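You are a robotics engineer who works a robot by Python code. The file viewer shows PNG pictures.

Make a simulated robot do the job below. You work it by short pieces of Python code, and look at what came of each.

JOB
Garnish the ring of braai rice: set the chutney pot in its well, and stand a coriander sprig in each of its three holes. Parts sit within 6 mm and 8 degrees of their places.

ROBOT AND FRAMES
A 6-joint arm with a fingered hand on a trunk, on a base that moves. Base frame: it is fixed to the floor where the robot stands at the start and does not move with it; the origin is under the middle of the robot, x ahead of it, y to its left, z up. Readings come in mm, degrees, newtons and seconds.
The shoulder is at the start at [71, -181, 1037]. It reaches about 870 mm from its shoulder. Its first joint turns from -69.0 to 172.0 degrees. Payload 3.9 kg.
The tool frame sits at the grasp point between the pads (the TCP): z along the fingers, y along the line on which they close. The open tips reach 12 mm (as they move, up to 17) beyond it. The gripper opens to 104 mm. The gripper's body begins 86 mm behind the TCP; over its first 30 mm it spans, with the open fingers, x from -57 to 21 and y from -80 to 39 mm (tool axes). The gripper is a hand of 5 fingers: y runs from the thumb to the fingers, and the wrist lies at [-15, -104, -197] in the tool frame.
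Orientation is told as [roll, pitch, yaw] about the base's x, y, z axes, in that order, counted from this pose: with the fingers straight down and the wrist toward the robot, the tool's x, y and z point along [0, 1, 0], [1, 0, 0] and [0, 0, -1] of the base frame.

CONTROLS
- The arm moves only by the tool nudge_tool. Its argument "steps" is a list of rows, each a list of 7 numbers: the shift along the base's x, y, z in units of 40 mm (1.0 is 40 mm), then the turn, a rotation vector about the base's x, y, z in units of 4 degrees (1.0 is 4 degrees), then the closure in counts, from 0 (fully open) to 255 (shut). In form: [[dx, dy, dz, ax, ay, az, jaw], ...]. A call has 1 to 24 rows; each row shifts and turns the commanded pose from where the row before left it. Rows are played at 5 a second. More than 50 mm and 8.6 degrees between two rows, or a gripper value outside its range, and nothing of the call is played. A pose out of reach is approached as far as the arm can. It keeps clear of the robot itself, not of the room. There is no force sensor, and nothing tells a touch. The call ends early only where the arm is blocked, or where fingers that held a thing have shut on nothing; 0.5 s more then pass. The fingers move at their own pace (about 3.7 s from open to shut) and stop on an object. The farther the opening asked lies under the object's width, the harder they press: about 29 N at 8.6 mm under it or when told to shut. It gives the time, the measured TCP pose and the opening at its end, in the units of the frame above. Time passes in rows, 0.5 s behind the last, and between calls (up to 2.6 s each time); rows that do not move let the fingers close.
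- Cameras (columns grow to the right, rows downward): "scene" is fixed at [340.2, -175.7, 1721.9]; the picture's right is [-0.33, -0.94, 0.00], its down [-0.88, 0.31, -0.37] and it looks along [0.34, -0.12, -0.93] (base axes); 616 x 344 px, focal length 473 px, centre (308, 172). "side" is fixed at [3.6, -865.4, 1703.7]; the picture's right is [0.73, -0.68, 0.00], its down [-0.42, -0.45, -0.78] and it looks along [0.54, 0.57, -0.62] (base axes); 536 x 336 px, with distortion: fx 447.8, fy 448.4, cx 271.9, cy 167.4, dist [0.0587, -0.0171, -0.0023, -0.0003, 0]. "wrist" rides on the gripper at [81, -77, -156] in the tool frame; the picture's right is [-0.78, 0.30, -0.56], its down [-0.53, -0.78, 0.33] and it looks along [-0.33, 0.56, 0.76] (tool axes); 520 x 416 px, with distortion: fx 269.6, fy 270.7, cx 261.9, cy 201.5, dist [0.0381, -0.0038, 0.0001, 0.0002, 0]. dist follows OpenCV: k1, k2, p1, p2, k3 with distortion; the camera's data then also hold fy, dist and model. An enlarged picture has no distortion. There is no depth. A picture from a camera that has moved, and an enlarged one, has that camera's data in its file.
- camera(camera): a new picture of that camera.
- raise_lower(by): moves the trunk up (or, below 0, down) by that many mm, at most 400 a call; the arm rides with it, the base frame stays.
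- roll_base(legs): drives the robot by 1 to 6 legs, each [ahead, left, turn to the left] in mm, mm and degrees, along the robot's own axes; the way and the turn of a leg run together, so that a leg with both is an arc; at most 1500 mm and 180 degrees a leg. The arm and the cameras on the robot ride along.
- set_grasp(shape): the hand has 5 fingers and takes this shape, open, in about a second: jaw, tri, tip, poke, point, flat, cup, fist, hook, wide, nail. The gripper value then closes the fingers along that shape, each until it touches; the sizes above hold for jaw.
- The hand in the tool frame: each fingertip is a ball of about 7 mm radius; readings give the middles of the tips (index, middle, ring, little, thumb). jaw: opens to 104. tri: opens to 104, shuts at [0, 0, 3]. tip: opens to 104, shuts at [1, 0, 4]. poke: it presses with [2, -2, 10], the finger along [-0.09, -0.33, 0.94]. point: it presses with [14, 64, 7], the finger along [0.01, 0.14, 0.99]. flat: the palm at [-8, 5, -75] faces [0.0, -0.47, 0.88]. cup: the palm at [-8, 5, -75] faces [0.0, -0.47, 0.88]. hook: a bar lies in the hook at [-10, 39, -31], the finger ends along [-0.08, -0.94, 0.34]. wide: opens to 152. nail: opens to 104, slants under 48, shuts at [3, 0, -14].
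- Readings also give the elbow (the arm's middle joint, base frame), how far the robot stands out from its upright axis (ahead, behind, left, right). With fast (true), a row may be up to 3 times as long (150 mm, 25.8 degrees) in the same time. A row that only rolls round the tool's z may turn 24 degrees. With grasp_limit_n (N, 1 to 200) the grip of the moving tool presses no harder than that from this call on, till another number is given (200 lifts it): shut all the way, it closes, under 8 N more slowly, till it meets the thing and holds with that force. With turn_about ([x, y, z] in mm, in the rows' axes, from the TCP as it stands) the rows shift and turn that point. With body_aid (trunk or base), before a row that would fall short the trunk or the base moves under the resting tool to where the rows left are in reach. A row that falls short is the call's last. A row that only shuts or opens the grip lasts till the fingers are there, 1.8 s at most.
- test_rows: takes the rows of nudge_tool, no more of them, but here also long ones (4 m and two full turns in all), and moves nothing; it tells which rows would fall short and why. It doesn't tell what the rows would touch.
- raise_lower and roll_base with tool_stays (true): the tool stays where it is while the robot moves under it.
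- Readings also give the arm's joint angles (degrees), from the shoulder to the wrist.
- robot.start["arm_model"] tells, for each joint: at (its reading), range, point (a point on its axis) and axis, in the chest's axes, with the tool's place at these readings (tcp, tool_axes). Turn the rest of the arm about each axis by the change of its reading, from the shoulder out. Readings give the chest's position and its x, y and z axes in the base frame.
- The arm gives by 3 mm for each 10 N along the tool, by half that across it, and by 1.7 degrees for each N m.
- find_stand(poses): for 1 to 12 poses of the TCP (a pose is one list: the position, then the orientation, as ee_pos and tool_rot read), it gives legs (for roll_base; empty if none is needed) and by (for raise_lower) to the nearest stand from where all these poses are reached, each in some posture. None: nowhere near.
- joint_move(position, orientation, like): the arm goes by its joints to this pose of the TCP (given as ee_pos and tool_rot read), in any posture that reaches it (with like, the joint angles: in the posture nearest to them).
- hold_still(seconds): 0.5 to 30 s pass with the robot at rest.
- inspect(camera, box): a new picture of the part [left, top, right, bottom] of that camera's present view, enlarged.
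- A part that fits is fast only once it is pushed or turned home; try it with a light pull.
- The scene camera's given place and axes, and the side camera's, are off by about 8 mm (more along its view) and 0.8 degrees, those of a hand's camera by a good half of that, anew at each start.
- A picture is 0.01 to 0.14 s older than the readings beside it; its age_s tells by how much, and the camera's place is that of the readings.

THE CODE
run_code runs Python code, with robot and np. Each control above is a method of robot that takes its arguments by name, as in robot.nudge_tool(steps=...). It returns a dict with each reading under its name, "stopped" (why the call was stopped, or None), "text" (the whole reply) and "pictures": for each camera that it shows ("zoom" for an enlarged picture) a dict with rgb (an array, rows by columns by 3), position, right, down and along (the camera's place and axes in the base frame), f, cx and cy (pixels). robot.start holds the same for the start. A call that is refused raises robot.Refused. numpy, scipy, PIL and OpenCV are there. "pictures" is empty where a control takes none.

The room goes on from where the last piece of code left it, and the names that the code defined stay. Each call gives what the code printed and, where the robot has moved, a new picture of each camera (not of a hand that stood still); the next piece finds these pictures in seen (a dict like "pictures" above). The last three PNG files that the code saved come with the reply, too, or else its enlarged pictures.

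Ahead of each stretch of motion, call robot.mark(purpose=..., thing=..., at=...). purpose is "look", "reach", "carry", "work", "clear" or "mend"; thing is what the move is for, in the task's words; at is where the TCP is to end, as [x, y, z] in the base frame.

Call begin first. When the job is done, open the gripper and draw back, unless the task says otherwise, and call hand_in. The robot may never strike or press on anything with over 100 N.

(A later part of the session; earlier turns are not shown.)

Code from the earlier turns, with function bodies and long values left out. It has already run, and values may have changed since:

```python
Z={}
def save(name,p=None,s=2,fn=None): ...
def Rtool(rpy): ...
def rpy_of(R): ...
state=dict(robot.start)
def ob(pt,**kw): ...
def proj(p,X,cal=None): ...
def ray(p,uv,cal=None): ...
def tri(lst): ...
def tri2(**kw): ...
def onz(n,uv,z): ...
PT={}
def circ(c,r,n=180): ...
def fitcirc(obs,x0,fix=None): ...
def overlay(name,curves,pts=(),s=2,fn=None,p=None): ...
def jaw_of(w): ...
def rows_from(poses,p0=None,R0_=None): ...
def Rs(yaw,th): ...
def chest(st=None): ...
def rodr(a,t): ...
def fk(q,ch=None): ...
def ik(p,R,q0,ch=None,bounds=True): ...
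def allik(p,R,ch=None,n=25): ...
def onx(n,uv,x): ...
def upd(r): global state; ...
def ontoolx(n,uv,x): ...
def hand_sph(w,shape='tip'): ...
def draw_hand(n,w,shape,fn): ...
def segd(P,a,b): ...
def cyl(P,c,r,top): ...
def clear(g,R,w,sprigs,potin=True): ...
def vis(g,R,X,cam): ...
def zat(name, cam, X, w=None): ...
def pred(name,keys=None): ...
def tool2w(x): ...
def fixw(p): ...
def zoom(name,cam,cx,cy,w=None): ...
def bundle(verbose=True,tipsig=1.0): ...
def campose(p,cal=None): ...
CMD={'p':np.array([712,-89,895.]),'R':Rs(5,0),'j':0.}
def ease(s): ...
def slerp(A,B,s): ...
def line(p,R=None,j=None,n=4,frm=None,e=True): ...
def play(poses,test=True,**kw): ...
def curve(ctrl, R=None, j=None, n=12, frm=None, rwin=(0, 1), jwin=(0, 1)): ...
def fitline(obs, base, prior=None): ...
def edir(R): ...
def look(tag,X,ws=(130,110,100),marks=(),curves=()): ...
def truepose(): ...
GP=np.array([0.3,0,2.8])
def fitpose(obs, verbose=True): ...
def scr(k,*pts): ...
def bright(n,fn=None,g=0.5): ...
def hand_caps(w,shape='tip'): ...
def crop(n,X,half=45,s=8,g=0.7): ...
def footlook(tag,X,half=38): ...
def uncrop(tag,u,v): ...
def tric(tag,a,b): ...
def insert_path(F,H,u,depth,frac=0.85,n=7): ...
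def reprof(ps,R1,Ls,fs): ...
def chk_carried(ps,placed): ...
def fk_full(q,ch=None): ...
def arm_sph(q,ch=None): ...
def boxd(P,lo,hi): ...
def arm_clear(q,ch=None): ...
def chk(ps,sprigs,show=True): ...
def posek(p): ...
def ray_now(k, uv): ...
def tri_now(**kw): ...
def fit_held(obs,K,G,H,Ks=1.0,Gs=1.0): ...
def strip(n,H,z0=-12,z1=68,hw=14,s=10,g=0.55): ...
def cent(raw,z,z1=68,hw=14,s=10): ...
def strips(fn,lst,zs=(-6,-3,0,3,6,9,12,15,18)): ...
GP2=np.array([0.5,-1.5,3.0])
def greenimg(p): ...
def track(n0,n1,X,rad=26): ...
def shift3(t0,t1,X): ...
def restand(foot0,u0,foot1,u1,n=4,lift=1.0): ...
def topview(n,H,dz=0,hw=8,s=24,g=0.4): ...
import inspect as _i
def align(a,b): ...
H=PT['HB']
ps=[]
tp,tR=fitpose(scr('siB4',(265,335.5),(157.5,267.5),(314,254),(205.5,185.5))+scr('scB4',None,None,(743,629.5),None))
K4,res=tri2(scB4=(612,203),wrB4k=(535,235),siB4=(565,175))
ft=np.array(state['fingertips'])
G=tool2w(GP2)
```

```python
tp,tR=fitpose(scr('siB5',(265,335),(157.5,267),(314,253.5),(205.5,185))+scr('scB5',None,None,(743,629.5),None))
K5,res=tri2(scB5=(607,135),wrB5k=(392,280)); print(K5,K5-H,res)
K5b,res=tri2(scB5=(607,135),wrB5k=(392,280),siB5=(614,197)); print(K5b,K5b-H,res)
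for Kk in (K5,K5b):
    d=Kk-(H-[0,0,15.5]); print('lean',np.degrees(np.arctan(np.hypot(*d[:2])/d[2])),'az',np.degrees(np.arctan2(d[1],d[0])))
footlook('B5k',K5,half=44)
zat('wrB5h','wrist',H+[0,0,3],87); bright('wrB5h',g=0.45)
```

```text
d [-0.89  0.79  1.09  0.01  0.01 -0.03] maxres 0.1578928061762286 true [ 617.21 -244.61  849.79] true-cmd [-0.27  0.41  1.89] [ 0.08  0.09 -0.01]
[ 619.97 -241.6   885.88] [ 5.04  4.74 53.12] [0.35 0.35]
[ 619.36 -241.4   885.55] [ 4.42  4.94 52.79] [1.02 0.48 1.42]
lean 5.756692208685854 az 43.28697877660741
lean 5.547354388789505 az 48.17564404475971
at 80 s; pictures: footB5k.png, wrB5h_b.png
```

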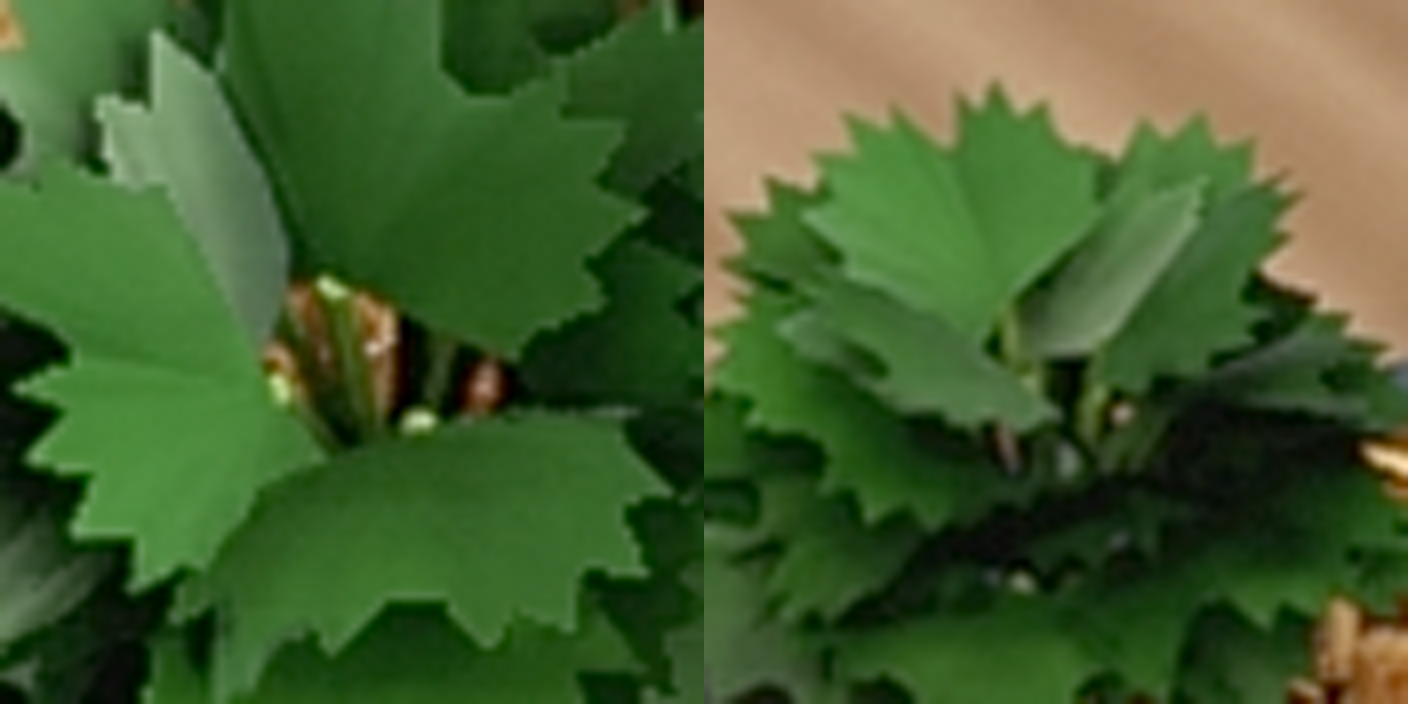

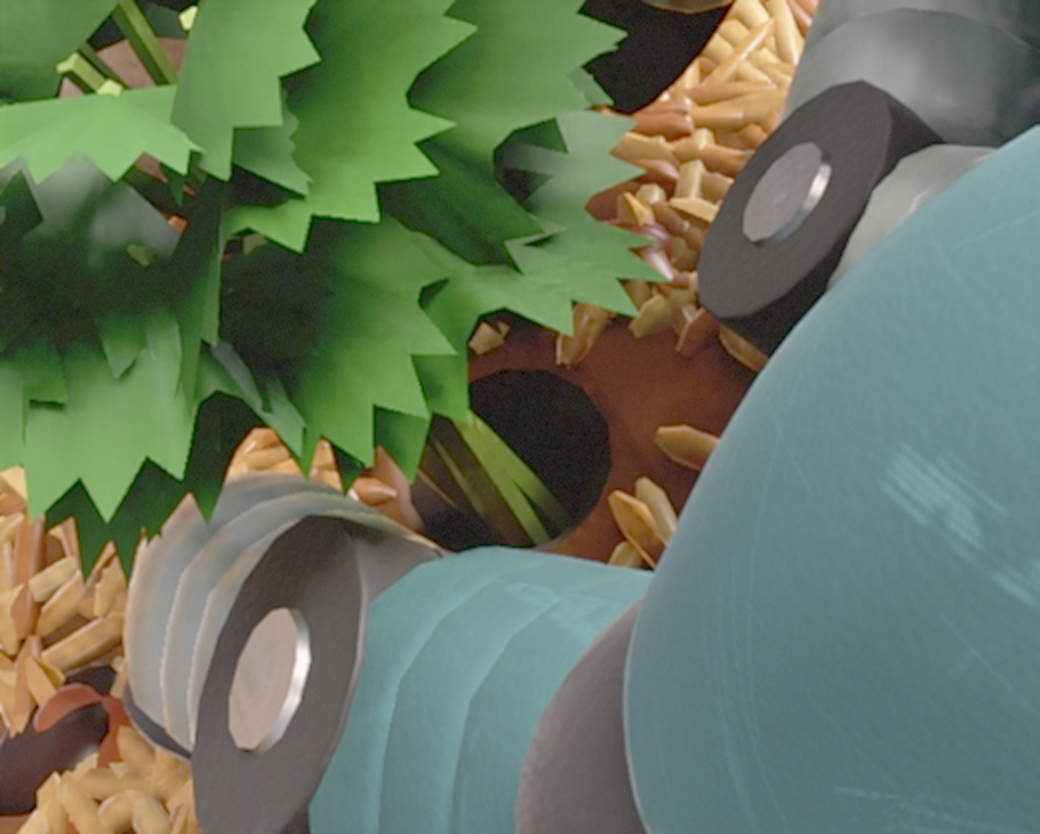

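```python
e=edir(CMD['R']); p0=CMD['p'].copy()
end=p0-e*95+[0,0,85]
ps=curve([p0-e*30+[0,0,1],p0-e*62+[0,0,12],end],R=Rs(-92,46),j=0.,n=13,rwin=(0.35,1),jwin=(0.28,1))
print(chk(ps,['HA','HC']))
for p,R,j in ps: print(np.round(p-p0,1),round(104*(1-j/255)),clear(p+R@GP,R,104*(1-j/255),['HB'])['sprig'])
print('now',clear(p0+CMD['R']@GP,CMD['R'],17,['HB'])['sprig'])
print(robot.test_rows(steps=rows_from(ps))['text'])
```

```text
[ 615. -245.  848.] 17 [262, 192, 45, 173, 3, 9, 57, 90, 36] [ 22.  -0.  89. -48. -67. 120.] 0.0
[ 609. -244.  848.] 17 [269, 198, 49, 180, 4, 14, 57, 92, 35] [ 21.  -0.  91. -48. -68. 120.] 0.0
[ 599. -242.  849.] 17 [279, 208, 54, 190, 4, 22, 55, 95, 35] [ 19.  -1.  93. -48. -68. 119.] 0.0
[ 586. -241.  851.] 17 [291, 221, 60, 202, 7, 33, 55, 100, 35] [ 17.  -1.  96. -48. -69. 118.] 0.0
[ 572. -239.  854.] 23 [305, 234, 65, 216, 11, 44, 57, 109, 35] [ 15.  -1.  99. -48. -70. 117.] 0.0
[ 560. -237.  864.] 37 [316, 246, 67, 229, 21, 54, 62, 126, 43] [ 14.  -2. 104. -46. -72. 113.] 0.0
[ 551. -236.  878.] 51 [325, 255, 69, 241, 36, 65, 69, 146, 55] [ 14.  -2. 107. -45. -75. 109.] 0.0
[ 543. -235.  891.] 64 [333, 263, 70, 252, 50, 76, 76, 166, 67] [ 15.  -2. 111. -43. -78. 105.] 0.0
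[ 537. -234.  904.] 77 [340, 271, 73, 263, 64, 87, 81, 183, 78] [ 15.  -2. 114. -42. -80. 101.] 0.0
[ 531. -233.  916.] 88 [345, 278, 78, 273, 77, 97, 85, 197, 86] [ 16.  -1. 116. -41. -83.  98.] 0.0
[ 527. -233.  925.] 96 [350, 283, 82, 280, 86, 106, 87, 206, 90] [ 17.  -1. 118. -40. -85.  95.] 0.0
[ 524. -232.  931.] 102 [353, 287, 85, 285, 93, 111, 89, 213, 92] [ 17.  -1. 119. -40. -87.  94.] 0.0
[ 523. -232.  933.] 104 [354, 289, 86, 287, 95, 113, 89, 215, 93] [ 18.  -1. 119. -39. -87.  93.] 0.0
min {'wall': 262, 'onion': 192, 'sprig': 45, 'rack': 173, 'ring': 3, 'pot': 9, 'Ltable': 55, 'table': 90, 'disp': 35}
3
[-2.3  0.3  0.1] 17 4
[-8.9  1.2  0.4] 17 6
[-18.8   2.5   1.2] 17 8
[-31.2   4.2   2.9] 17 12
[-45.3   6.2   6.4] 23 21
[-57.1   7.8  16.5] 37 29
[-66.2   9.   29.7] 51 37
[-74.   10.1  43.4] 64 47
[-80.7  11.   56.4] 77 57
[-86.2  11.7  67.8] 88 67
[-90.4  12.3  76.9] 96 75
[-93.2  12.7  82.8] 102 80
[-94.1  12.8  85. ] 104 82
now 4
every row is in reach
fingertips at the last pose, as now bent (base frame): [[526.0, -248.0, 932.0], [484.0, -226.0, 962.0], [467.0, -224.0, 955.0], [454.0, -221.0, 951.0], [527.0, -216.0, 933.0]]
at 80 s; pictures: scene, wrist, side
```

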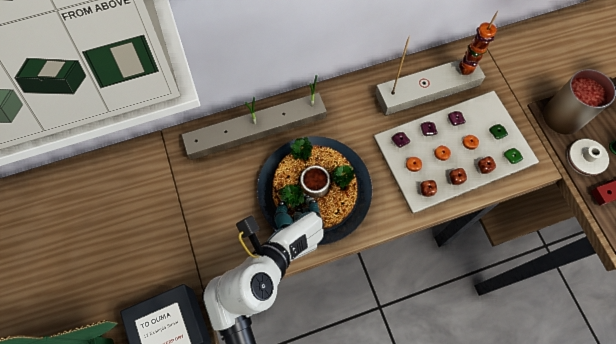

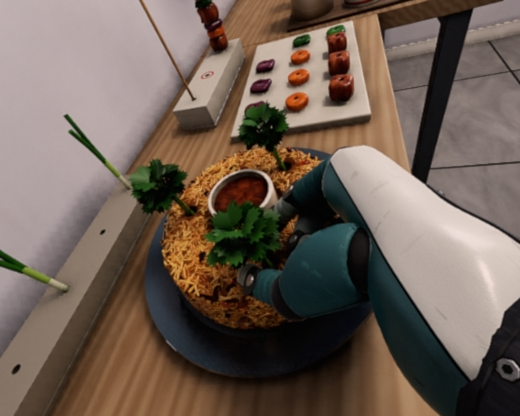

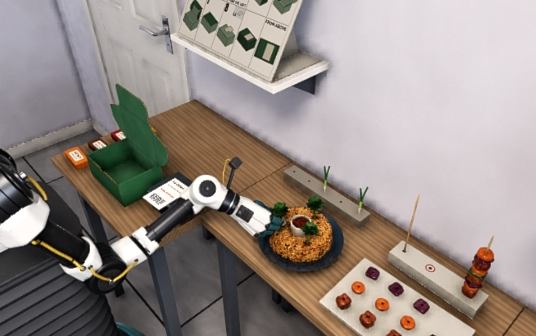

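```python
zat('wrB5c','wrist',PT['HC']+[0,0,30],90); zat('wrB5a','wrist',PT['HA']+[0,0,30],90)
robot.mark(purpose='clear',thing='coriander sprig',at=[float(v) for v in end])
r=play(ps)
C=(PT['HA']+PT['HB']+PT['HC'])/3
zat('scE','scene',C+[0,0,20],190); zat('siE','side',C+[0,0,20],130); zat('wrE','wrist',C+[0,0,20],200)
for n in ('scE','siE','wrE'): save(n)
```

```text
clock: 82.8
ee_pos: [523.9, -231.5, 934.3]
tool_rot: [46.1, 0.0, -91.8]
opening: 104.0
shape: tip
fingertips: [[-0.3, 57.8, 2.0], [-8.1, -3.5, -46.9], [-25.2, -6.9, -55.7], [-36.4, -7.8, -61.2], [0.2, -60.0, 0.7]]
joint angles: [18.1, -2.0, 0.0, 119.7, -40.1, -87.5, 92.4]
elbow: [158.2, -65.6, 852.8]
joints allow a turn about the tool's z of: [30.0, -250.0]
trunk travel left (down, up): [-276.0, 181.0]
robot x, y, heading: [20.5, 101.0, 0.2]
stands out: [520.0, 302.0, 284.0, 402.0]
chest position: [15.1, 99.2, 1169.7]
chest axes: [[0.996, 0.0019, -0.0897], [-0.0017, 1.0, 0.002], [0.0897, -0.0019, 0.996]]
stopped None cmd [ 523.34 -232.24  932.9 ] [ 46.  -0. -92.] err [0.56 0.74 1.4 ] [-0.  -0.1  0.2]
at 83 s; pictures: scene, wrist, side, scE.png, siE.png, wrE.png
```

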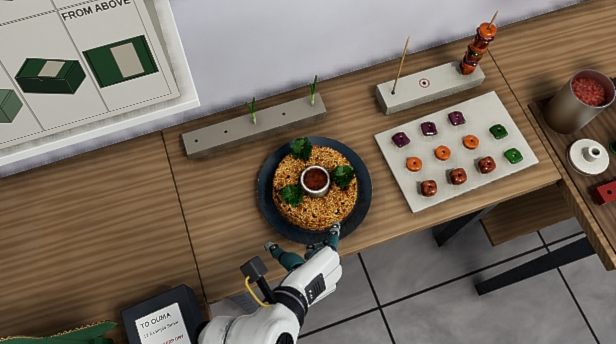

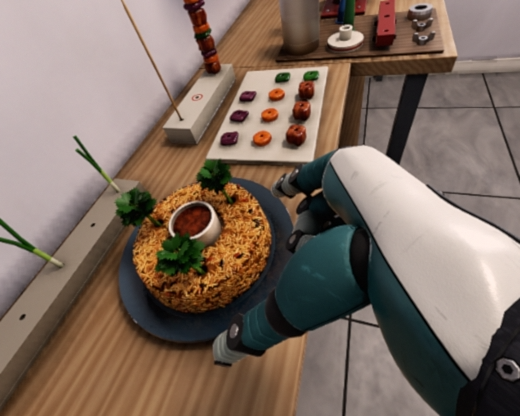

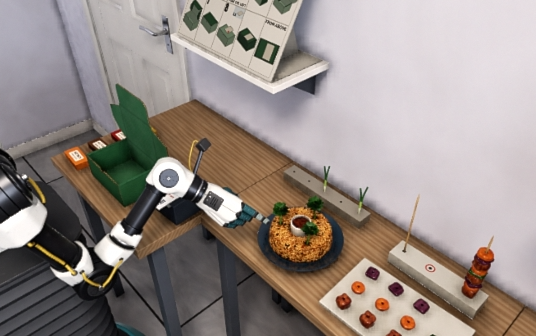

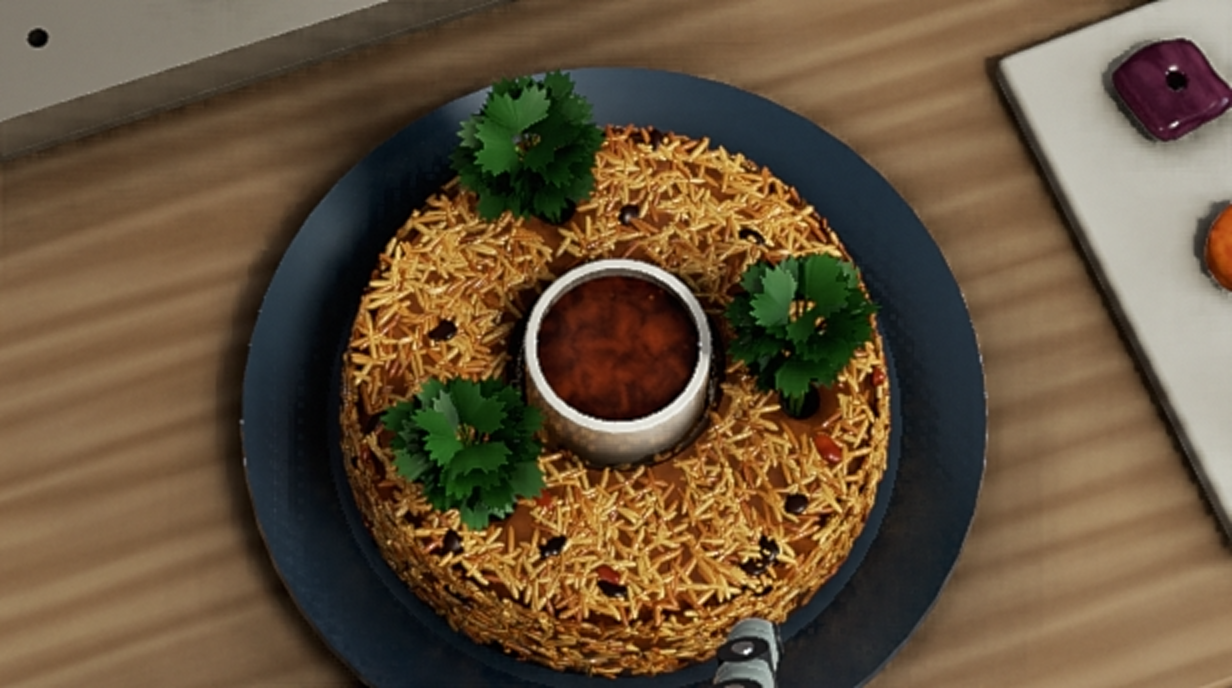

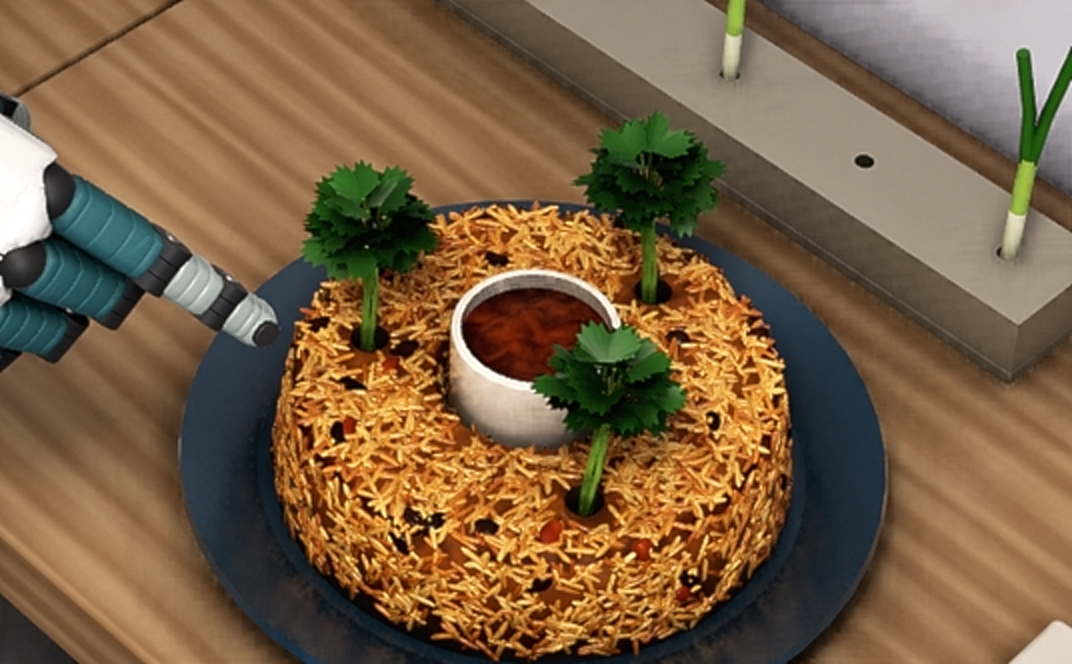

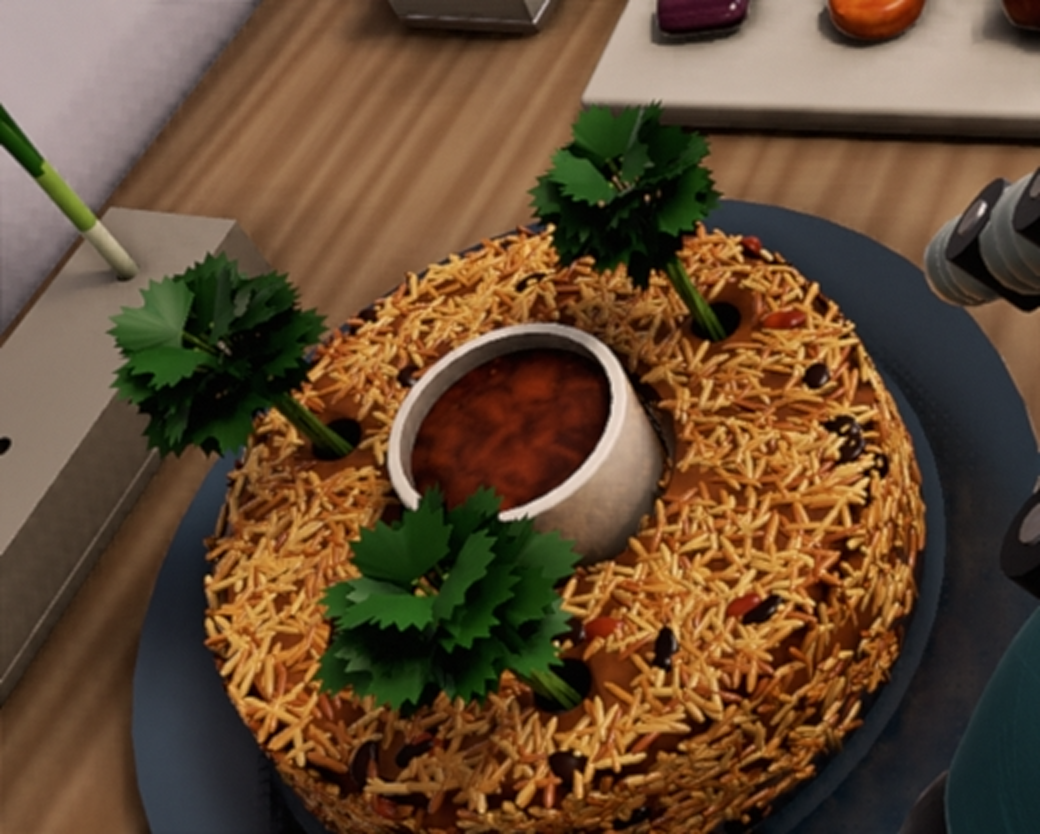

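```python
for h in ('HA','HB','HC'):
    zat('wrE'+h,'wrist',PT[h]+[0,0,30],87); zat('siE'+h,'side',PT[h]+[0,0,30],90); zat('scE'+h,'scene',PT[h]+[0,0,30],103)
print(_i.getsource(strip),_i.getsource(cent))
strips('stC',[('wrB5c','HC'),('wrEHC','HC'),('siEHC','HC')],zs=(-6,-3,0,3,6,9,12,15,18,21))
strips('stAB',[('wrB5a','HA'),('wrEHA','HA'),('siEHA','HA'),('wrEHB','HB'),('siEHB','HB')],zs=(-6,-3,0,3,6,9,12,15,18,21))
bright('wrB5c',g=0.6)
```

```text
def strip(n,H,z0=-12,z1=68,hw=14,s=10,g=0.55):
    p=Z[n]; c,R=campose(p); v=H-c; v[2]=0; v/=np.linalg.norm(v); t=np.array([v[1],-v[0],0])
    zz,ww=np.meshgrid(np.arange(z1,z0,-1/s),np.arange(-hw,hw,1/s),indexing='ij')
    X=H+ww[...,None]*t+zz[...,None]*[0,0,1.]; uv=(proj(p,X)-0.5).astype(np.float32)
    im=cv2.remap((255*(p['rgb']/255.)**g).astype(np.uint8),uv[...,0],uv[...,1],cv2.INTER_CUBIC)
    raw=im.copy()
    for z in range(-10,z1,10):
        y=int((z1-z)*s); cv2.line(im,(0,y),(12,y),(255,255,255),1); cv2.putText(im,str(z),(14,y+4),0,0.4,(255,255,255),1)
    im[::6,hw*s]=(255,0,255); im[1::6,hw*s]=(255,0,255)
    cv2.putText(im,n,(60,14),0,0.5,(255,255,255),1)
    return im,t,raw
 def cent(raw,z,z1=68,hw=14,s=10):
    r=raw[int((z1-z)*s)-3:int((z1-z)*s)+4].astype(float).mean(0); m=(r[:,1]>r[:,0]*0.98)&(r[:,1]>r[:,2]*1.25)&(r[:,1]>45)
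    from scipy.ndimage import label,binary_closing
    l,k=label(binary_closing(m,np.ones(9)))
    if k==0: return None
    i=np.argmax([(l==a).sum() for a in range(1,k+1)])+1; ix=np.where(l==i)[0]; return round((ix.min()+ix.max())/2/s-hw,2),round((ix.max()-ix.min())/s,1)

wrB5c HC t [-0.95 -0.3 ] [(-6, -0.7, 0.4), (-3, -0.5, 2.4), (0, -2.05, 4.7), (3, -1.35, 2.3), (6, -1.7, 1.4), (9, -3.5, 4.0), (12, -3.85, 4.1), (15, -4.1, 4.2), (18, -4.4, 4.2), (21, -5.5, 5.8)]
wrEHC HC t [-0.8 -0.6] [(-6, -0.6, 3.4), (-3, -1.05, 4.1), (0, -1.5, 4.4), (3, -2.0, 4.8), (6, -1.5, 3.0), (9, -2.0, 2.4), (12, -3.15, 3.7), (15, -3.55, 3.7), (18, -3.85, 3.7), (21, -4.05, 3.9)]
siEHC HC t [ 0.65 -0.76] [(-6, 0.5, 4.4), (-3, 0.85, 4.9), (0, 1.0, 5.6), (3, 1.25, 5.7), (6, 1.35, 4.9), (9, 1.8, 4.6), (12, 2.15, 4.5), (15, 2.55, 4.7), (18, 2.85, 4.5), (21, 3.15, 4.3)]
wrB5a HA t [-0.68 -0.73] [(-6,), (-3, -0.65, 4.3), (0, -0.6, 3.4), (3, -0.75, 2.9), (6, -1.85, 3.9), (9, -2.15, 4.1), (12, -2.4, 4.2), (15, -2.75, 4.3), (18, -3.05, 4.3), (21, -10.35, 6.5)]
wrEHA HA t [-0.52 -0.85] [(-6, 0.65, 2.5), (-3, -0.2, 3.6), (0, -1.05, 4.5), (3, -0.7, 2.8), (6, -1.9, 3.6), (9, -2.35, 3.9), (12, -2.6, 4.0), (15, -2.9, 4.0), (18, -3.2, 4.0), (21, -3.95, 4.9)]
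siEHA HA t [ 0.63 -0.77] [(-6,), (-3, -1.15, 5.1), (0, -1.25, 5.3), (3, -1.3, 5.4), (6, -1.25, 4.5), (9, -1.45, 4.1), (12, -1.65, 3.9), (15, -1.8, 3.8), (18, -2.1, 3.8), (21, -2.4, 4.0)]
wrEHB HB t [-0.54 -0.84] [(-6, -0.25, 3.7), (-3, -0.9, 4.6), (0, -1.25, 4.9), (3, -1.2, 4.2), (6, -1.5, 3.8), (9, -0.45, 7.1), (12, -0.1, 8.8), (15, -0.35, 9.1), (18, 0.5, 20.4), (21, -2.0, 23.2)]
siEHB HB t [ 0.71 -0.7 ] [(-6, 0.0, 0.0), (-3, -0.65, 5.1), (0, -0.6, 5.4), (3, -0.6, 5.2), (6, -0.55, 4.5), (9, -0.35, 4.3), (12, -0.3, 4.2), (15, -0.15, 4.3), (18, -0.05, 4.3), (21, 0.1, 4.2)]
at 83 s; pictures: stC.png, stAB.png, wrB5c_b.png
```

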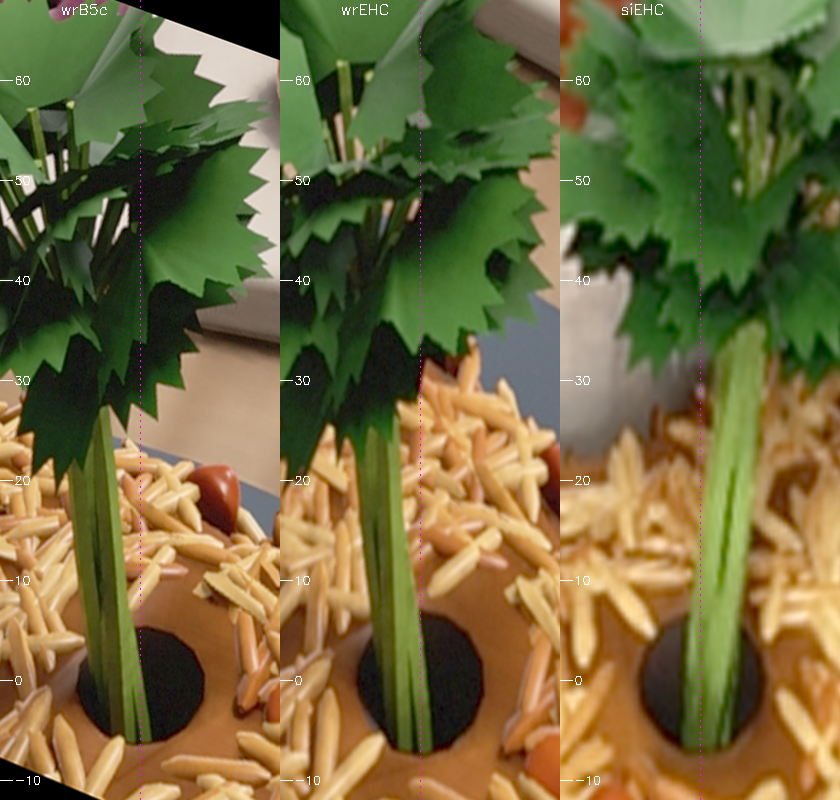

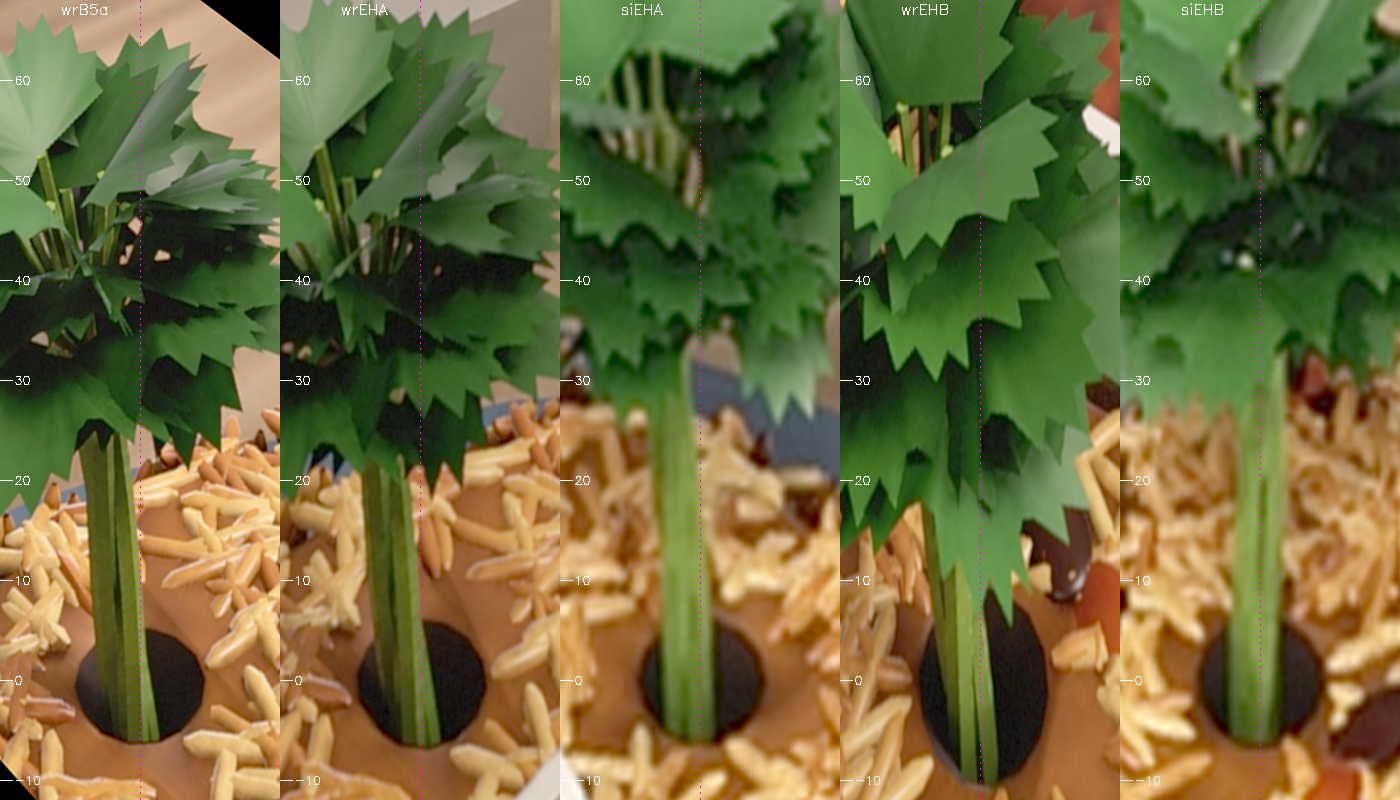

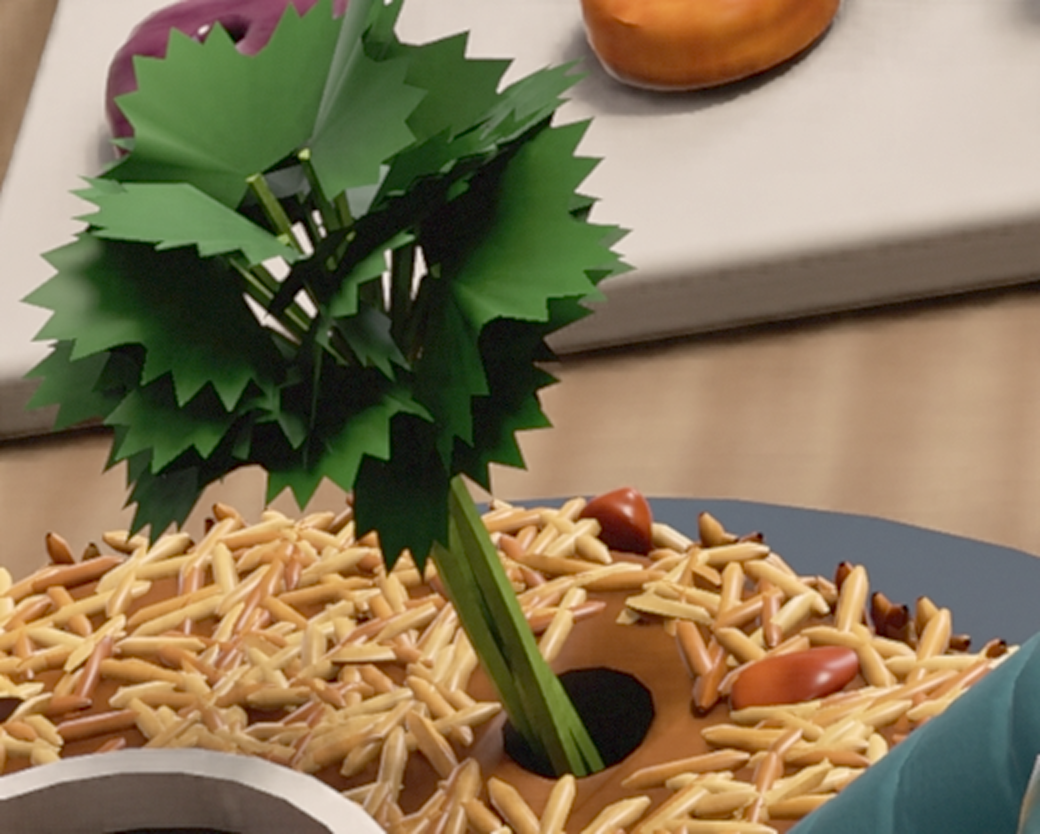

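```python
for k,p in Z.items():
    try:
        c,R=campose(p); vis=[]
        for n in ('R1','R2','R4','HA','HB','HC'):
            X=PT[n]+[0,0,45]; uv=proj(p,X); h,w=p['rgb'].shape[:2]
            if 0<uv[0]<w and 0<uv[1]<h and (X-c)@np.array(p['along'])>0: vis.append('%s:%.1f'%(n,p['f']/np.linalg.norm(X-c)))
        print(k,p.get('cam'),p.get('pose'),vis)
    except Exception as e: print(k,'err',e)
print(Z['wrE'].keys())
```

```text
sc_ring scene 0 ['HA:1.9', 'HB:1.9', 'HC:1.9']
si_ring side 0 ['HA:1.8', 'HB:1.8', 'HC:1.9']
wr_ring wrist 0 ['HA:1.8', 'HB:1.9', 'HC:1.9']
sc_pot scene 0 ['R1:1.7', 'R2:1.7']
si_pot side 0 ['R1:1.8', 'R2:1.8']
wr_pot wrist 0 ['R1:1.9', 'R2:1.9']
sc_r scene 0 ['R2:2.3', 'R4:2.2']
si_r side 0 ['R2:1.6', 'R4:1.7', 'HA:1.8']
wr_r wrist 0 ['R2:1.7', 'R4:1.7', 'HA:2.0', 'HB:2.3']
sc_t scene 0 ['HC:1.2']
si_t side 0 []
wr_t wrist 0 ['HC:1.3']
sc_h scene 0 []
si_h side 0 []
wr_h wrist 0 []
sc0 scene None ['R1:0.5', 'R2:0.5', 'R4:0.5', 'HA:0.5', 'HB:0.5', 'HC:0.5']
si0 side None ['R1:0.3', 'R2:0.3', 'R4:0.3', 'HA:0.4', 'HB:0.4', 'HC:0.4']
sc_sh scene 0 ['R1:1.1', 'R2:1.1']
si_sh side 0 []
si_w side 0 []
si_h1 side 1 []
wr_h1 wrist 1 ['HC:0.9']
wr2 wrist 2 ['R2:1.2', 'R4:1.2', 'HA:1.4', 'HB:1.6', 'HC:1.5']
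sc2 scene 2 []
si2 side 2 []
wr3 wrist 3 ['R1:2.9', 'R2:2.7']
wr3b wrist 3 []
si3 side 3 ['R1:1.5', 'R2:1.6']
sc3 scene 3 ['R1:2.8', 'R2:2.8']
wr4 wrist 4 []
si4 side 4 ['R1:1.9', 'R2:1.9']
wr5 wrist 5 []
si5 side 5 ['R1:1.9', 'R2:1.9']
wr6 wrist 6 ['HA:2.5', 'HB:3.2', 'HC:2.7']
si6 side 6 ['R4:1.6', 'HA:1.8', 'HB:1.8', 'HC:1.9']
sc6 scene 6 ['HA:2.1', 'HC:2.2']
wr6b wrist 6 ['R2:1.9', 'R4:1.9']
wr6c wrist 6 []
wr7 wrist 7 ['HA:2.9', 'HB:4.3', 'HC:3.2']
si7 side 7 ['R4:1.6', 'HA:1.8', 'HB:1.8', 'HC:1.9']
si8 side 9 ['R4:1.5', 'HA:1.6', 'HB:1.6', 'HC:1.7']
wr8 wrist 9 ['R4:4.9']
si8b side 9 ['R2:1.9', 'R4:2.0', 'HA:2.2']
wr8b wrist 9 ['HA:3.3', 'HB:4.2']
wr9 wrist 10 ['R4:4.5']
sc9 scene 10 ['R2:2.3', 'R4:2.2', 'HA:2.4']
si9 side 10 ['R2:1.6', 'R4:1.6', 'HA:1.8', 'HC:1.9']
wr9b wrist 10 []
wr9c wrist 10 []
wr9d wrist 10 ['HA:10.6']
wr10 wrist 11 ['R4:5.0']
sc10 scene 11 ['R2:2.3', 'R4:2.2']
si10 side 11 ['R2:1.6', 'R4:1.6', 'HA:1.8', 'HC:1.9']
wr10b wrist 11 ['R4:9.6']
wr11 wrist 12 ['R4:5.0']
sc11 scene 12 ['R2:2.3', 'R4:2.2']
si11 side 12 ['R2:1.6', 'R4:1.6', 'HA:1.8', 'HC:1.9']
wr12 wrist 13 ['R4:4.2']
sc12 scene 13 ['R2:2.3', 'R4:2.2']
si12 side 13 ['R1:1.5', 'R2:1.6', 'R4:1.6', 'HA:1.8']
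wr12b wrist 13 ['R4:4.2']
wr13 wrist 14 ['HA:3.8']
sc13 scene 14 ['HA:2.4', 'HC:2.5']
si13 side 14 ['R4:1.8', 'HA:1.9', 'HB:2.0', 'HC:2.0']
sc13f scene 14 ['HA:3.0', 'HC:3.1']
si13f side 14 ['R4:2.0', 'HA:2.2', 'HB:2.2', 'HC:2.3']
wr14 wrist 15 ['HA:4.4']
sc14 scene 15 ['HA:2.4', 'HC:2.5']
si14 side 15 ['R4:1.8', 'HA:1.9', 'HB:2.0', 'HC:2.0']
wr15 wrist 16 ['HA:4.4']
sc15 scene 16 ['HA:2.4', 'HC:2.5']
si15 side 16 ['R4:1.8', 'HA:1.9', 'HB:2.0', 'HC:2.0']
wr15b wrist 16 ['R4:2.7']
wr15c wrist 16 []
sc15b scene 16 ['HA:3.0']
wr15d wrist 16 ['HA:9.4']
wr16 wrist 17 ['R2:4.5']
sc16 scene 17 ['R1:2.3', 'R2:2.3', 'R4:2.2']
si16 side 17 ['R1:1.5', 'R2:1.6', 'R4:1.6', 'HA:1.8', 'HB:1.8']
wr16b wrist 17 ['HA:5.2']
si16b side 17 ['R4:2.0', 'HA:2.2', 'HB:2.2', 'HC:2.3']
sc16b scene 17 ['HA:3.0', 'HC:3.1']
wr17 wrist 18 ['R2:5.0']
sc17 scene 18 ['R1:2.3', 'R2:2.3', 'R4:2.2']
si17 side 18 ['R1:1.5', 'R2:1.6', 'R4:1.6', 'HA:1.8']
wr18 wrist 19 ['HA:2.8', 'HC:2.5']
sc18 scene 19 ['HA:2.4', 'HB:2.5', 'HC:2.5']
si18 side 19 ['HA:1.9', 'HB:2.0', 'HC:2.0']
si19 side 19 []
sc19 scene 19 []
wr20 wrist 20 ['R2:3.1']
sc20 scene 20 ['R1:2.1', 'R2:2.1', 'R4:2.1', 'HA:2.3']
si20 side 20 ['R1:1.5', 'R2:1.6', 'R4:1.6', 'HA:1.8']
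wr21 wrist 21 ['HC:3.7']
sc21 scene 21 ['HA:2.3', 'HB:2.3', 'HC:2.3']
si21 side 21 ['HA:1.8', 'HB:1.8', 'HC:1.9']
sc21f scene 21 ['HB:3.2', 'HC:3.1']
si21f side 21 ['HB:2.2', 'HC:2.3']
sc21b scene 21 ['HB:3.2', 'HC:3.1']
si21b side 21 ['HA:2.2', 'HB:2.2', 'HC:2.3']
wr22 wrist 22 ['HC:4.5']
sc22 scene 22 ['HA:2.3', 'HB:2.3', 'HC:2.3']
si22 side 22 ['HA:1.8', 'HB:1.8', 'HC:1.9']
wr23 wrist 23 ['HC:4.5']
sc23 scene 23 ['HA:2.3', 'HB:2.3', 'HC:2.3']
si23 side 23 ['HA:1.8', 'HB:1.8', 'HC:1.9']
wr23b wrist 23 ['HA:5.7']
wr23c wrist 23 ['HC:9.7']
si23c side 23 ['HB:2.2', 'HC:2.3']
si23a side 23 ['R4:2.0', 'HA:2.2', 'HB:2.2', 'HC:2.3']
sc23c scene 23 ['HB:3.2', 'HC:3.1']
wr24 wrist 24 ['HC:4.5']
sc24 scene 24 ['HA:2.3', 'HB:2.3', 'HC:2.3']
si24 side 24 ['HA:1.8', 'HB:1.8', 'HC:1.9']
sc24c scene 24 ['HB:3.2', 'HC:3.1']
si24c side 24 ['HC:2.3']
wr25 wrist 25 ['HC:4.6']
sc25 scene 25 ['HA:2.3', 'HB:2.3', 'HC:2.3']
si25 side 25 ['HA:1.8', 'HB:1.8', 'HC:1.9']
wr26 wrist 26 ['HC:4.6']
sc26 scene 26 ['HA:2.3', 'HB:2.3', 'HC:2.3']
si26 side 26 ['HA:1.8', 'HB:1.8', 'HC:1.9']
si26c side 26 ['HB:2.2', 'HC:2.3']
wr26c wrist 26 ['HC:9.1']
sc26c scene 26 ['HB:3.2', 'HC:3.1']
sc26r scene 26 ['R1:2.8', 'R2:2.8']
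si26r side 26 ['R1:1.9', 'R2:1.9']
sc26b scene 26 ['HB:3.2', 'HC:3.1']
wr26b wrist 26 []
wr27 wrist 27 ['R1:4.5']
sc27 scene 27 ['R1:2.0', 'R2:2.0']
si27 side 27 ['R1:1.5', 'R2:1.6', 'R4:1.6']
si27c side 27 ['HB:2.2', 'HC:2.3']
sc27c scene 27 ['HB:3.2', 'HC:3.1']
si27a side 27 ['R4:2.0', 'HA:2.2', 'HB:2.2', 'HC:2.3']
sc27a scene 27 ['HA:3.0', 'HC:3.1']
wr28 wrist 28 ['R1:4.9']
sc28 scene 28 ['R1:2.0', 'R2:2.0']
si28 side 28 ['R1:1.5', 'R2:1.6', 'R4:1.6']
wr29 wrist 29 ['R1:4.9']
sc29 scene 29 ['R1:2.0', 'R2:2.0']
si29 side 29 ['R1:1.5', 'R2:1.6', 'R4:1.6']
wr29r wrist 29 ['R1:7.5']
sc29r scene 29 ['R1:2.8', 'R2:2.8']
si29r side 29 ['R1:1.9', 'R2:1.9']
wr30 wrist 30 ['R1:4.9']
sc30 scene 30 ['R1:2.0', 'R2:2.0']
si30 side 30 ['R1:1.5', 'R2:1.6', 'R4:1.6']
wr31 wrist 31 ['R1:5.0']
sc31 scene 31 ['R1:2.0', 'R2:2.0']
si31 side 31 ['R1:1.5', 'R2:1.6', 'R4:1.6']
wrB3 wrist 32 ['HB:5.5']
scB3 scene 32 ['HB:3.0', 'HC:2.9']
siB3 side 32 ['HA:1.9', 'HB:2.0', 'HC:2.0']
scB3f scene 32 ['HB:3.2', 'HC:3.1']
siB3f side 32 ['HA:2.2', 'HB:2.2', 'HC:2.3']
wrB3k wrist 32 ['HB:6.5']
wrB4 wrist 33 ['HB:6.5']
scB4 scene 33 ['HB:3.0']
siB4 side 33 ['HA:1.9', 'HB:2.0', 'HC:2.0']
wrB4k wrist 33 ['HB:7.7']
scB4f scene 33 ['HB:3.2', 'HC:3.1']
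siB4f side 33 ['HA:2.2', 'HB:2.2', 'HC:2.3']
scB4k scene 33 ['HB:3.2']
siB4k side 33 ['HA:2.2', 'HB:2.2', 'HC:2.3']
wrB5 wrist 34 ['HB:6.5']
scB5 scene 34 ['HB:3.0']
siB5 side 34 ['HA:1.9', 'HB:2.0', 'HC:2.0']
wrB5k wrist 34 ['HB:7.7']
scB5k scene 34 ['HB:3.2']
siB5k side 34 ['HA:2.2', 'HB:2.2', 'HC:2.3']
wrB5h wrist 34 ['HB:9.7']
wrB5c wrist 34 ['HC:6.7']
wrB5a wrist 34 ['HA:6.6']
scE scene 35 ['HA:1.7', 'HB:1.7', 'HC:1.7']
siE side 35 ['R4:1.4', 'HA:1.5', 'HB:1.5', 'HC:1.6']
wrE wrist 35 ['HA:2.0', 'HB:2.5', 'HC:2.2']
wrEHA wrist 35 ['HA:4.7']
siEHA side 35 ['R4:2.0', 'HA:2.2', 'HB:2.2', 'HC:2.3']
scEHA scene 35 ['HA:3.0', 'HC:3.1']
wrEHB wrist 35 ['HB:5.8']
siEHB side 35 ['HA:2.2', 'HB:2.2', 'HC:2.3']
scEHB scene 35 ['HB:3.2', 'HC:3.1']
wrEHC wrist 35 ['HC:5.0']
siEHC side 35 ['HB:2.2', 'HC:2.3']
scEHC scene 35 ['HB:3.2', 'HC:3.1']
dict_keys(['position', 'right', 'down', 'along', 'f', 'cx', 'cy', 'age_s', 'rgb', 'cam', 'ee', 'Rt', 'tips', 'pose', 'rep'])
at 83 s; pictures: none, as the robot has not moved
```

```python
strips('stR2',[('si4','R2'),('si8b','R2'),('si16','R2'),('wr3','R2'),('wr6b','R2'),('wr16','R2')],zs=(0,3,6,9,12,15,18,21,24,27))
strips('stR1',[('si4','R1'),('si26r','R1'),('wr3','R1'),('wr_pot','R1'),('wr27','R1')],zs=(0,3,6,9,12,15,18,21,24,27))
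strips('stR4',[('si_r','R4'),('si8b','R4'),('wr6b','R4'),('wr_r','R4'),('wr8','R4')],zs=(0,3,6,9,12,15,18,21,24,27))
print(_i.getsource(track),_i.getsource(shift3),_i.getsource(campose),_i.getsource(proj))
```

```text
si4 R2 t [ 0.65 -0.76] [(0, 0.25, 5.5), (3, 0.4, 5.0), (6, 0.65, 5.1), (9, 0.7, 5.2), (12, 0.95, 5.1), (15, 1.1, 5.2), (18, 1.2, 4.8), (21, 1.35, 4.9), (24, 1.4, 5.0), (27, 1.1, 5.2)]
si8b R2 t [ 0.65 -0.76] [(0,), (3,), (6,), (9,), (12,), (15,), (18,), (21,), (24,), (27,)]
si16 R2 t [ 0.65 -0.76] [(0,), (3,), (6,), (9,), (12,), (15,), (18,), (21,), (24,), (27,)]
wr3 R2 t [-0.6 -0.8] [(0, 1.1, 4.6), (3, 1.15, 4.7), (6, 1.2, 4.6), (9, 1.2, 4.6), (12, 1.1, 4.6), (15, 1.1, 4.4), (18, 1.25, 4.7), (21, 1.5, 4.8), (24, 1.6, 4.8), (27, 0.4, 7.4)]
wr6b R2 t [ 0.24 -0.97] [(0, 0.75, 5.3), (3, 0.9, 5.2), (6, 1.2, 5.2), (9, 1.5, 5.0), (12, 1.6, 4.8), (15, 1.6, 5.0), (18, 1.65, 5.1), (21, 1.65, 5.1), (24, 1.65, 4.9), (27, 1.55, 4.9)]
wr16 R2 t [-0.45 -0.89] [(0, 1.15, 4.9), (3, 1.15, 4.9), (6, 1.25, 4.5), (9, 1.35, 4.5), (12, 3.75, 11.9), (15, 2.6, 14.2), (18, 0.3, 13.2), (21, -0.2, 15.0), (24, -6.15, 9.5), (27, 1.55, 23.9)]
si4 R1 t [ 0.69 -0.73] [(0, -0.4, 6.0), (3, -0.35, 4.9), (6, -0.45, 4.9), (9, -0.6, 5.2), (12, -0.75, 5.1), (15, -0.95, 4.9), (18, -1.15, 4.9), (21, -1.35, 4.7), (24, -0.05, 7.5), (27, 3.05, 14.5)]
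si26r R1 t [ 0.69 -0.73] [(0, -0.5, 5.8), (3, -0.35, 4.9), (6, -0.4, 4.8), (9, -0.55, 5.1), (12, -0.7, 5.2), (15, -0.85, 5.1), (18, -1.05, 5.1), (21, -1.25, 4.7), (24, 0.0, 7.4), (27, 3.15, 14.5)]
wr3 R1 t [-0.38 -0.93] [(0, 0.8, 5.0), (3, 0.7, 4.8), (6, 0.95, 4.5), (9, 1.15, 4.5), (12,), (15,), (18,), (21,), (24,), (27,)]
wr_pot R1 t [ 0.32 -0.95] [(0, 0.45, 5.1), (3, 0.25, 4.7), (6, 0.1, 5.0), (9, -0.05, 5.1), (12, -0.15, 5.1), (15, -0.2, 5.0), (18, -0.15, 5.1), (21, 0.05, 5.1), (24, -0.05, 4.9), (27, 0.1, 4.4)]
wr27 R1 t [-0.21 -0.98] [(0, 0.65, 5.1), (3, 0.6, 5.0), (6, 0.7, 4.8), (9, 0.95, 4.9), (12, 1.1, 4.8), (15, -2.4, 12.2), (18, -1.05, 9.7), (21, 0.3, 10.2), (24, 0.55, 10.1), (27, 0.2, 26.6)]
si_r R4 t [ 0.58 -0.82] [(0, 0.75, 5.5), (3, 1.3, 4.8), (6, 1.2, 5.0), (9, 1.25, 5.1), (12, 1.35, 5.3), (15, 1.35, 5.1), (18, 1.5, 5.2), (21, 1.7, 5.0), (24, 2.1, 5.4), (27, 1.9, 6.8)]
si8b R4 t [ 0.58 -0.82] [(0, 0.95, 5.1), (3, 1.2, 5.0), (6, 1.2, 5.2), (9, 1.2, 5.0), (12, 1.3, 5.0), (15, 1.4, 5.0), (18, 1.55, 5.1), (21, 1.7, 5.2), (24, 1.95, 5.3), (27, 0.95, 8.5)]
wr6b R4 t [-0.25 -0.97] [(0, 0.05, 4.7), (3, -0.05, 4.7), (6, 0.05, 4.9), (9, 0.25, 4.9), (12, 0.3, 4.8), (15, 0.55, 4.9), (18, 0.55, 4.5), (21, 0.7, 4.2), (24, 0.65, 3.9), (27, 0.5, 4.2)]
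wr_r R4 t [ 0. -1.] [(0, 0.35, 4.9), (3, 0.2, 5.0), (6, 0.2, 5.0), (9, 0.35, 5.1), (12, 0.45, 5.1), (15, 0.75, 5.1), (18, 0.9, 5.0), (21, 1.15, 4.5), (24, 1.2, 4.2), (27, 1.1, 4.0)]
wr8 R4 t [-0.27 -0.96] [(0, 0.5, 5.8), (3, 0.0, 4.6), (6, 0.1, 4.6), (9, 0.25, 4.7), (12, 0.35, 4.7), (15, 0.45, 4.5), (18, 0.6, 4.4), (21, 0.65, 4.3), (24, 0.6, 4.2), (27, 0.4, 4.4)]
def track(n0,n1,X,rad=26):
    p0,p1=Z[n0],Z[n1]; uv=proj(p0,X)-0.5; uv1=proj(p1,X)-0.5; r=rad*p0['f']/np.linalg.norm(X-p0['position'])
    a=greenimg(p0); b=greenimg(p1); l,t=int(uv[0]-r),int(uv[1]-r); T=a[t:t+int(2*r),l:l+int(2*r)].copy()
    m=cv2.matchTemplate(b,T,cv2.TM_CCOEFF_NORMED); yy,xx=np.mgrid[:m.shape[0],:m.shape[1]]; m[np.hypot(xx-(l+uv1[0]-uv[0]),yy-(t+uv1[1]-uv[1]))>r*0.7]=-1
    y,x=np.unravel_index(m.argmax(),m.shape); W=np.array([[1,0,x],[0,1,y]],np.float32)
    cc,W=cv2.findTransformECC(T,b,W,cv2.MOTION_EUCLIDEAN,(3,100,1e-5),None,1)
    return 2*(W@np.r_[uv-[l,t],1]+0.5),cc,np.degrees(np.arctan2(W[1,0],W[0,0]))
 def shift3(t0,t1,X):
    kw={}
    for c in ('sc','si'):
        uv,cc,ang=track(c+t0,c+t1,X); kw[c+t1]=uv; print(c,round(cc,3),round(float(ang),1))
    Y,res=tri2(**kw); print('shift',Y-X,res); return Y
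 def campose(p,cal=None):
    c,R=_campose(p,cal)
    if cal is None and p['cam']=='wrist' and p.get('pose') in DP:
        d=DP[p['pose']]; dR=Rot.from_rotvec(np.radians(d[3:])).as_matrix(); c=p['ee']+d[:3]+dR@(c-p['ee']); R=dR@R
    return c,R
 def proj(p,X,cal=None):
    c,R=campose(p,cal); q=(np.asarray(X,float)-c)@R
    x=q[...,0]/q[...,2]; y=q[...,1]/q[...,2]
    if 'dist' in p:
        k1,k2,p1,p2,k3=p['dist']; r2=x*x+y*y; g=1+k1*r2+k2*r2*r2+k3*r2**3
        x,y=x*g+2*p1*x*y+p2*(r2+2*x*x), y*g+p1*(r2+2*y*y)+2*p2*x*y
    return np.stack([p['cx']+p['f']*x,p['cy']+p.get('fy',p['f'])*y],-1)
at 83 s; pictures: stR2.png, stR1.png, stR4.png
```

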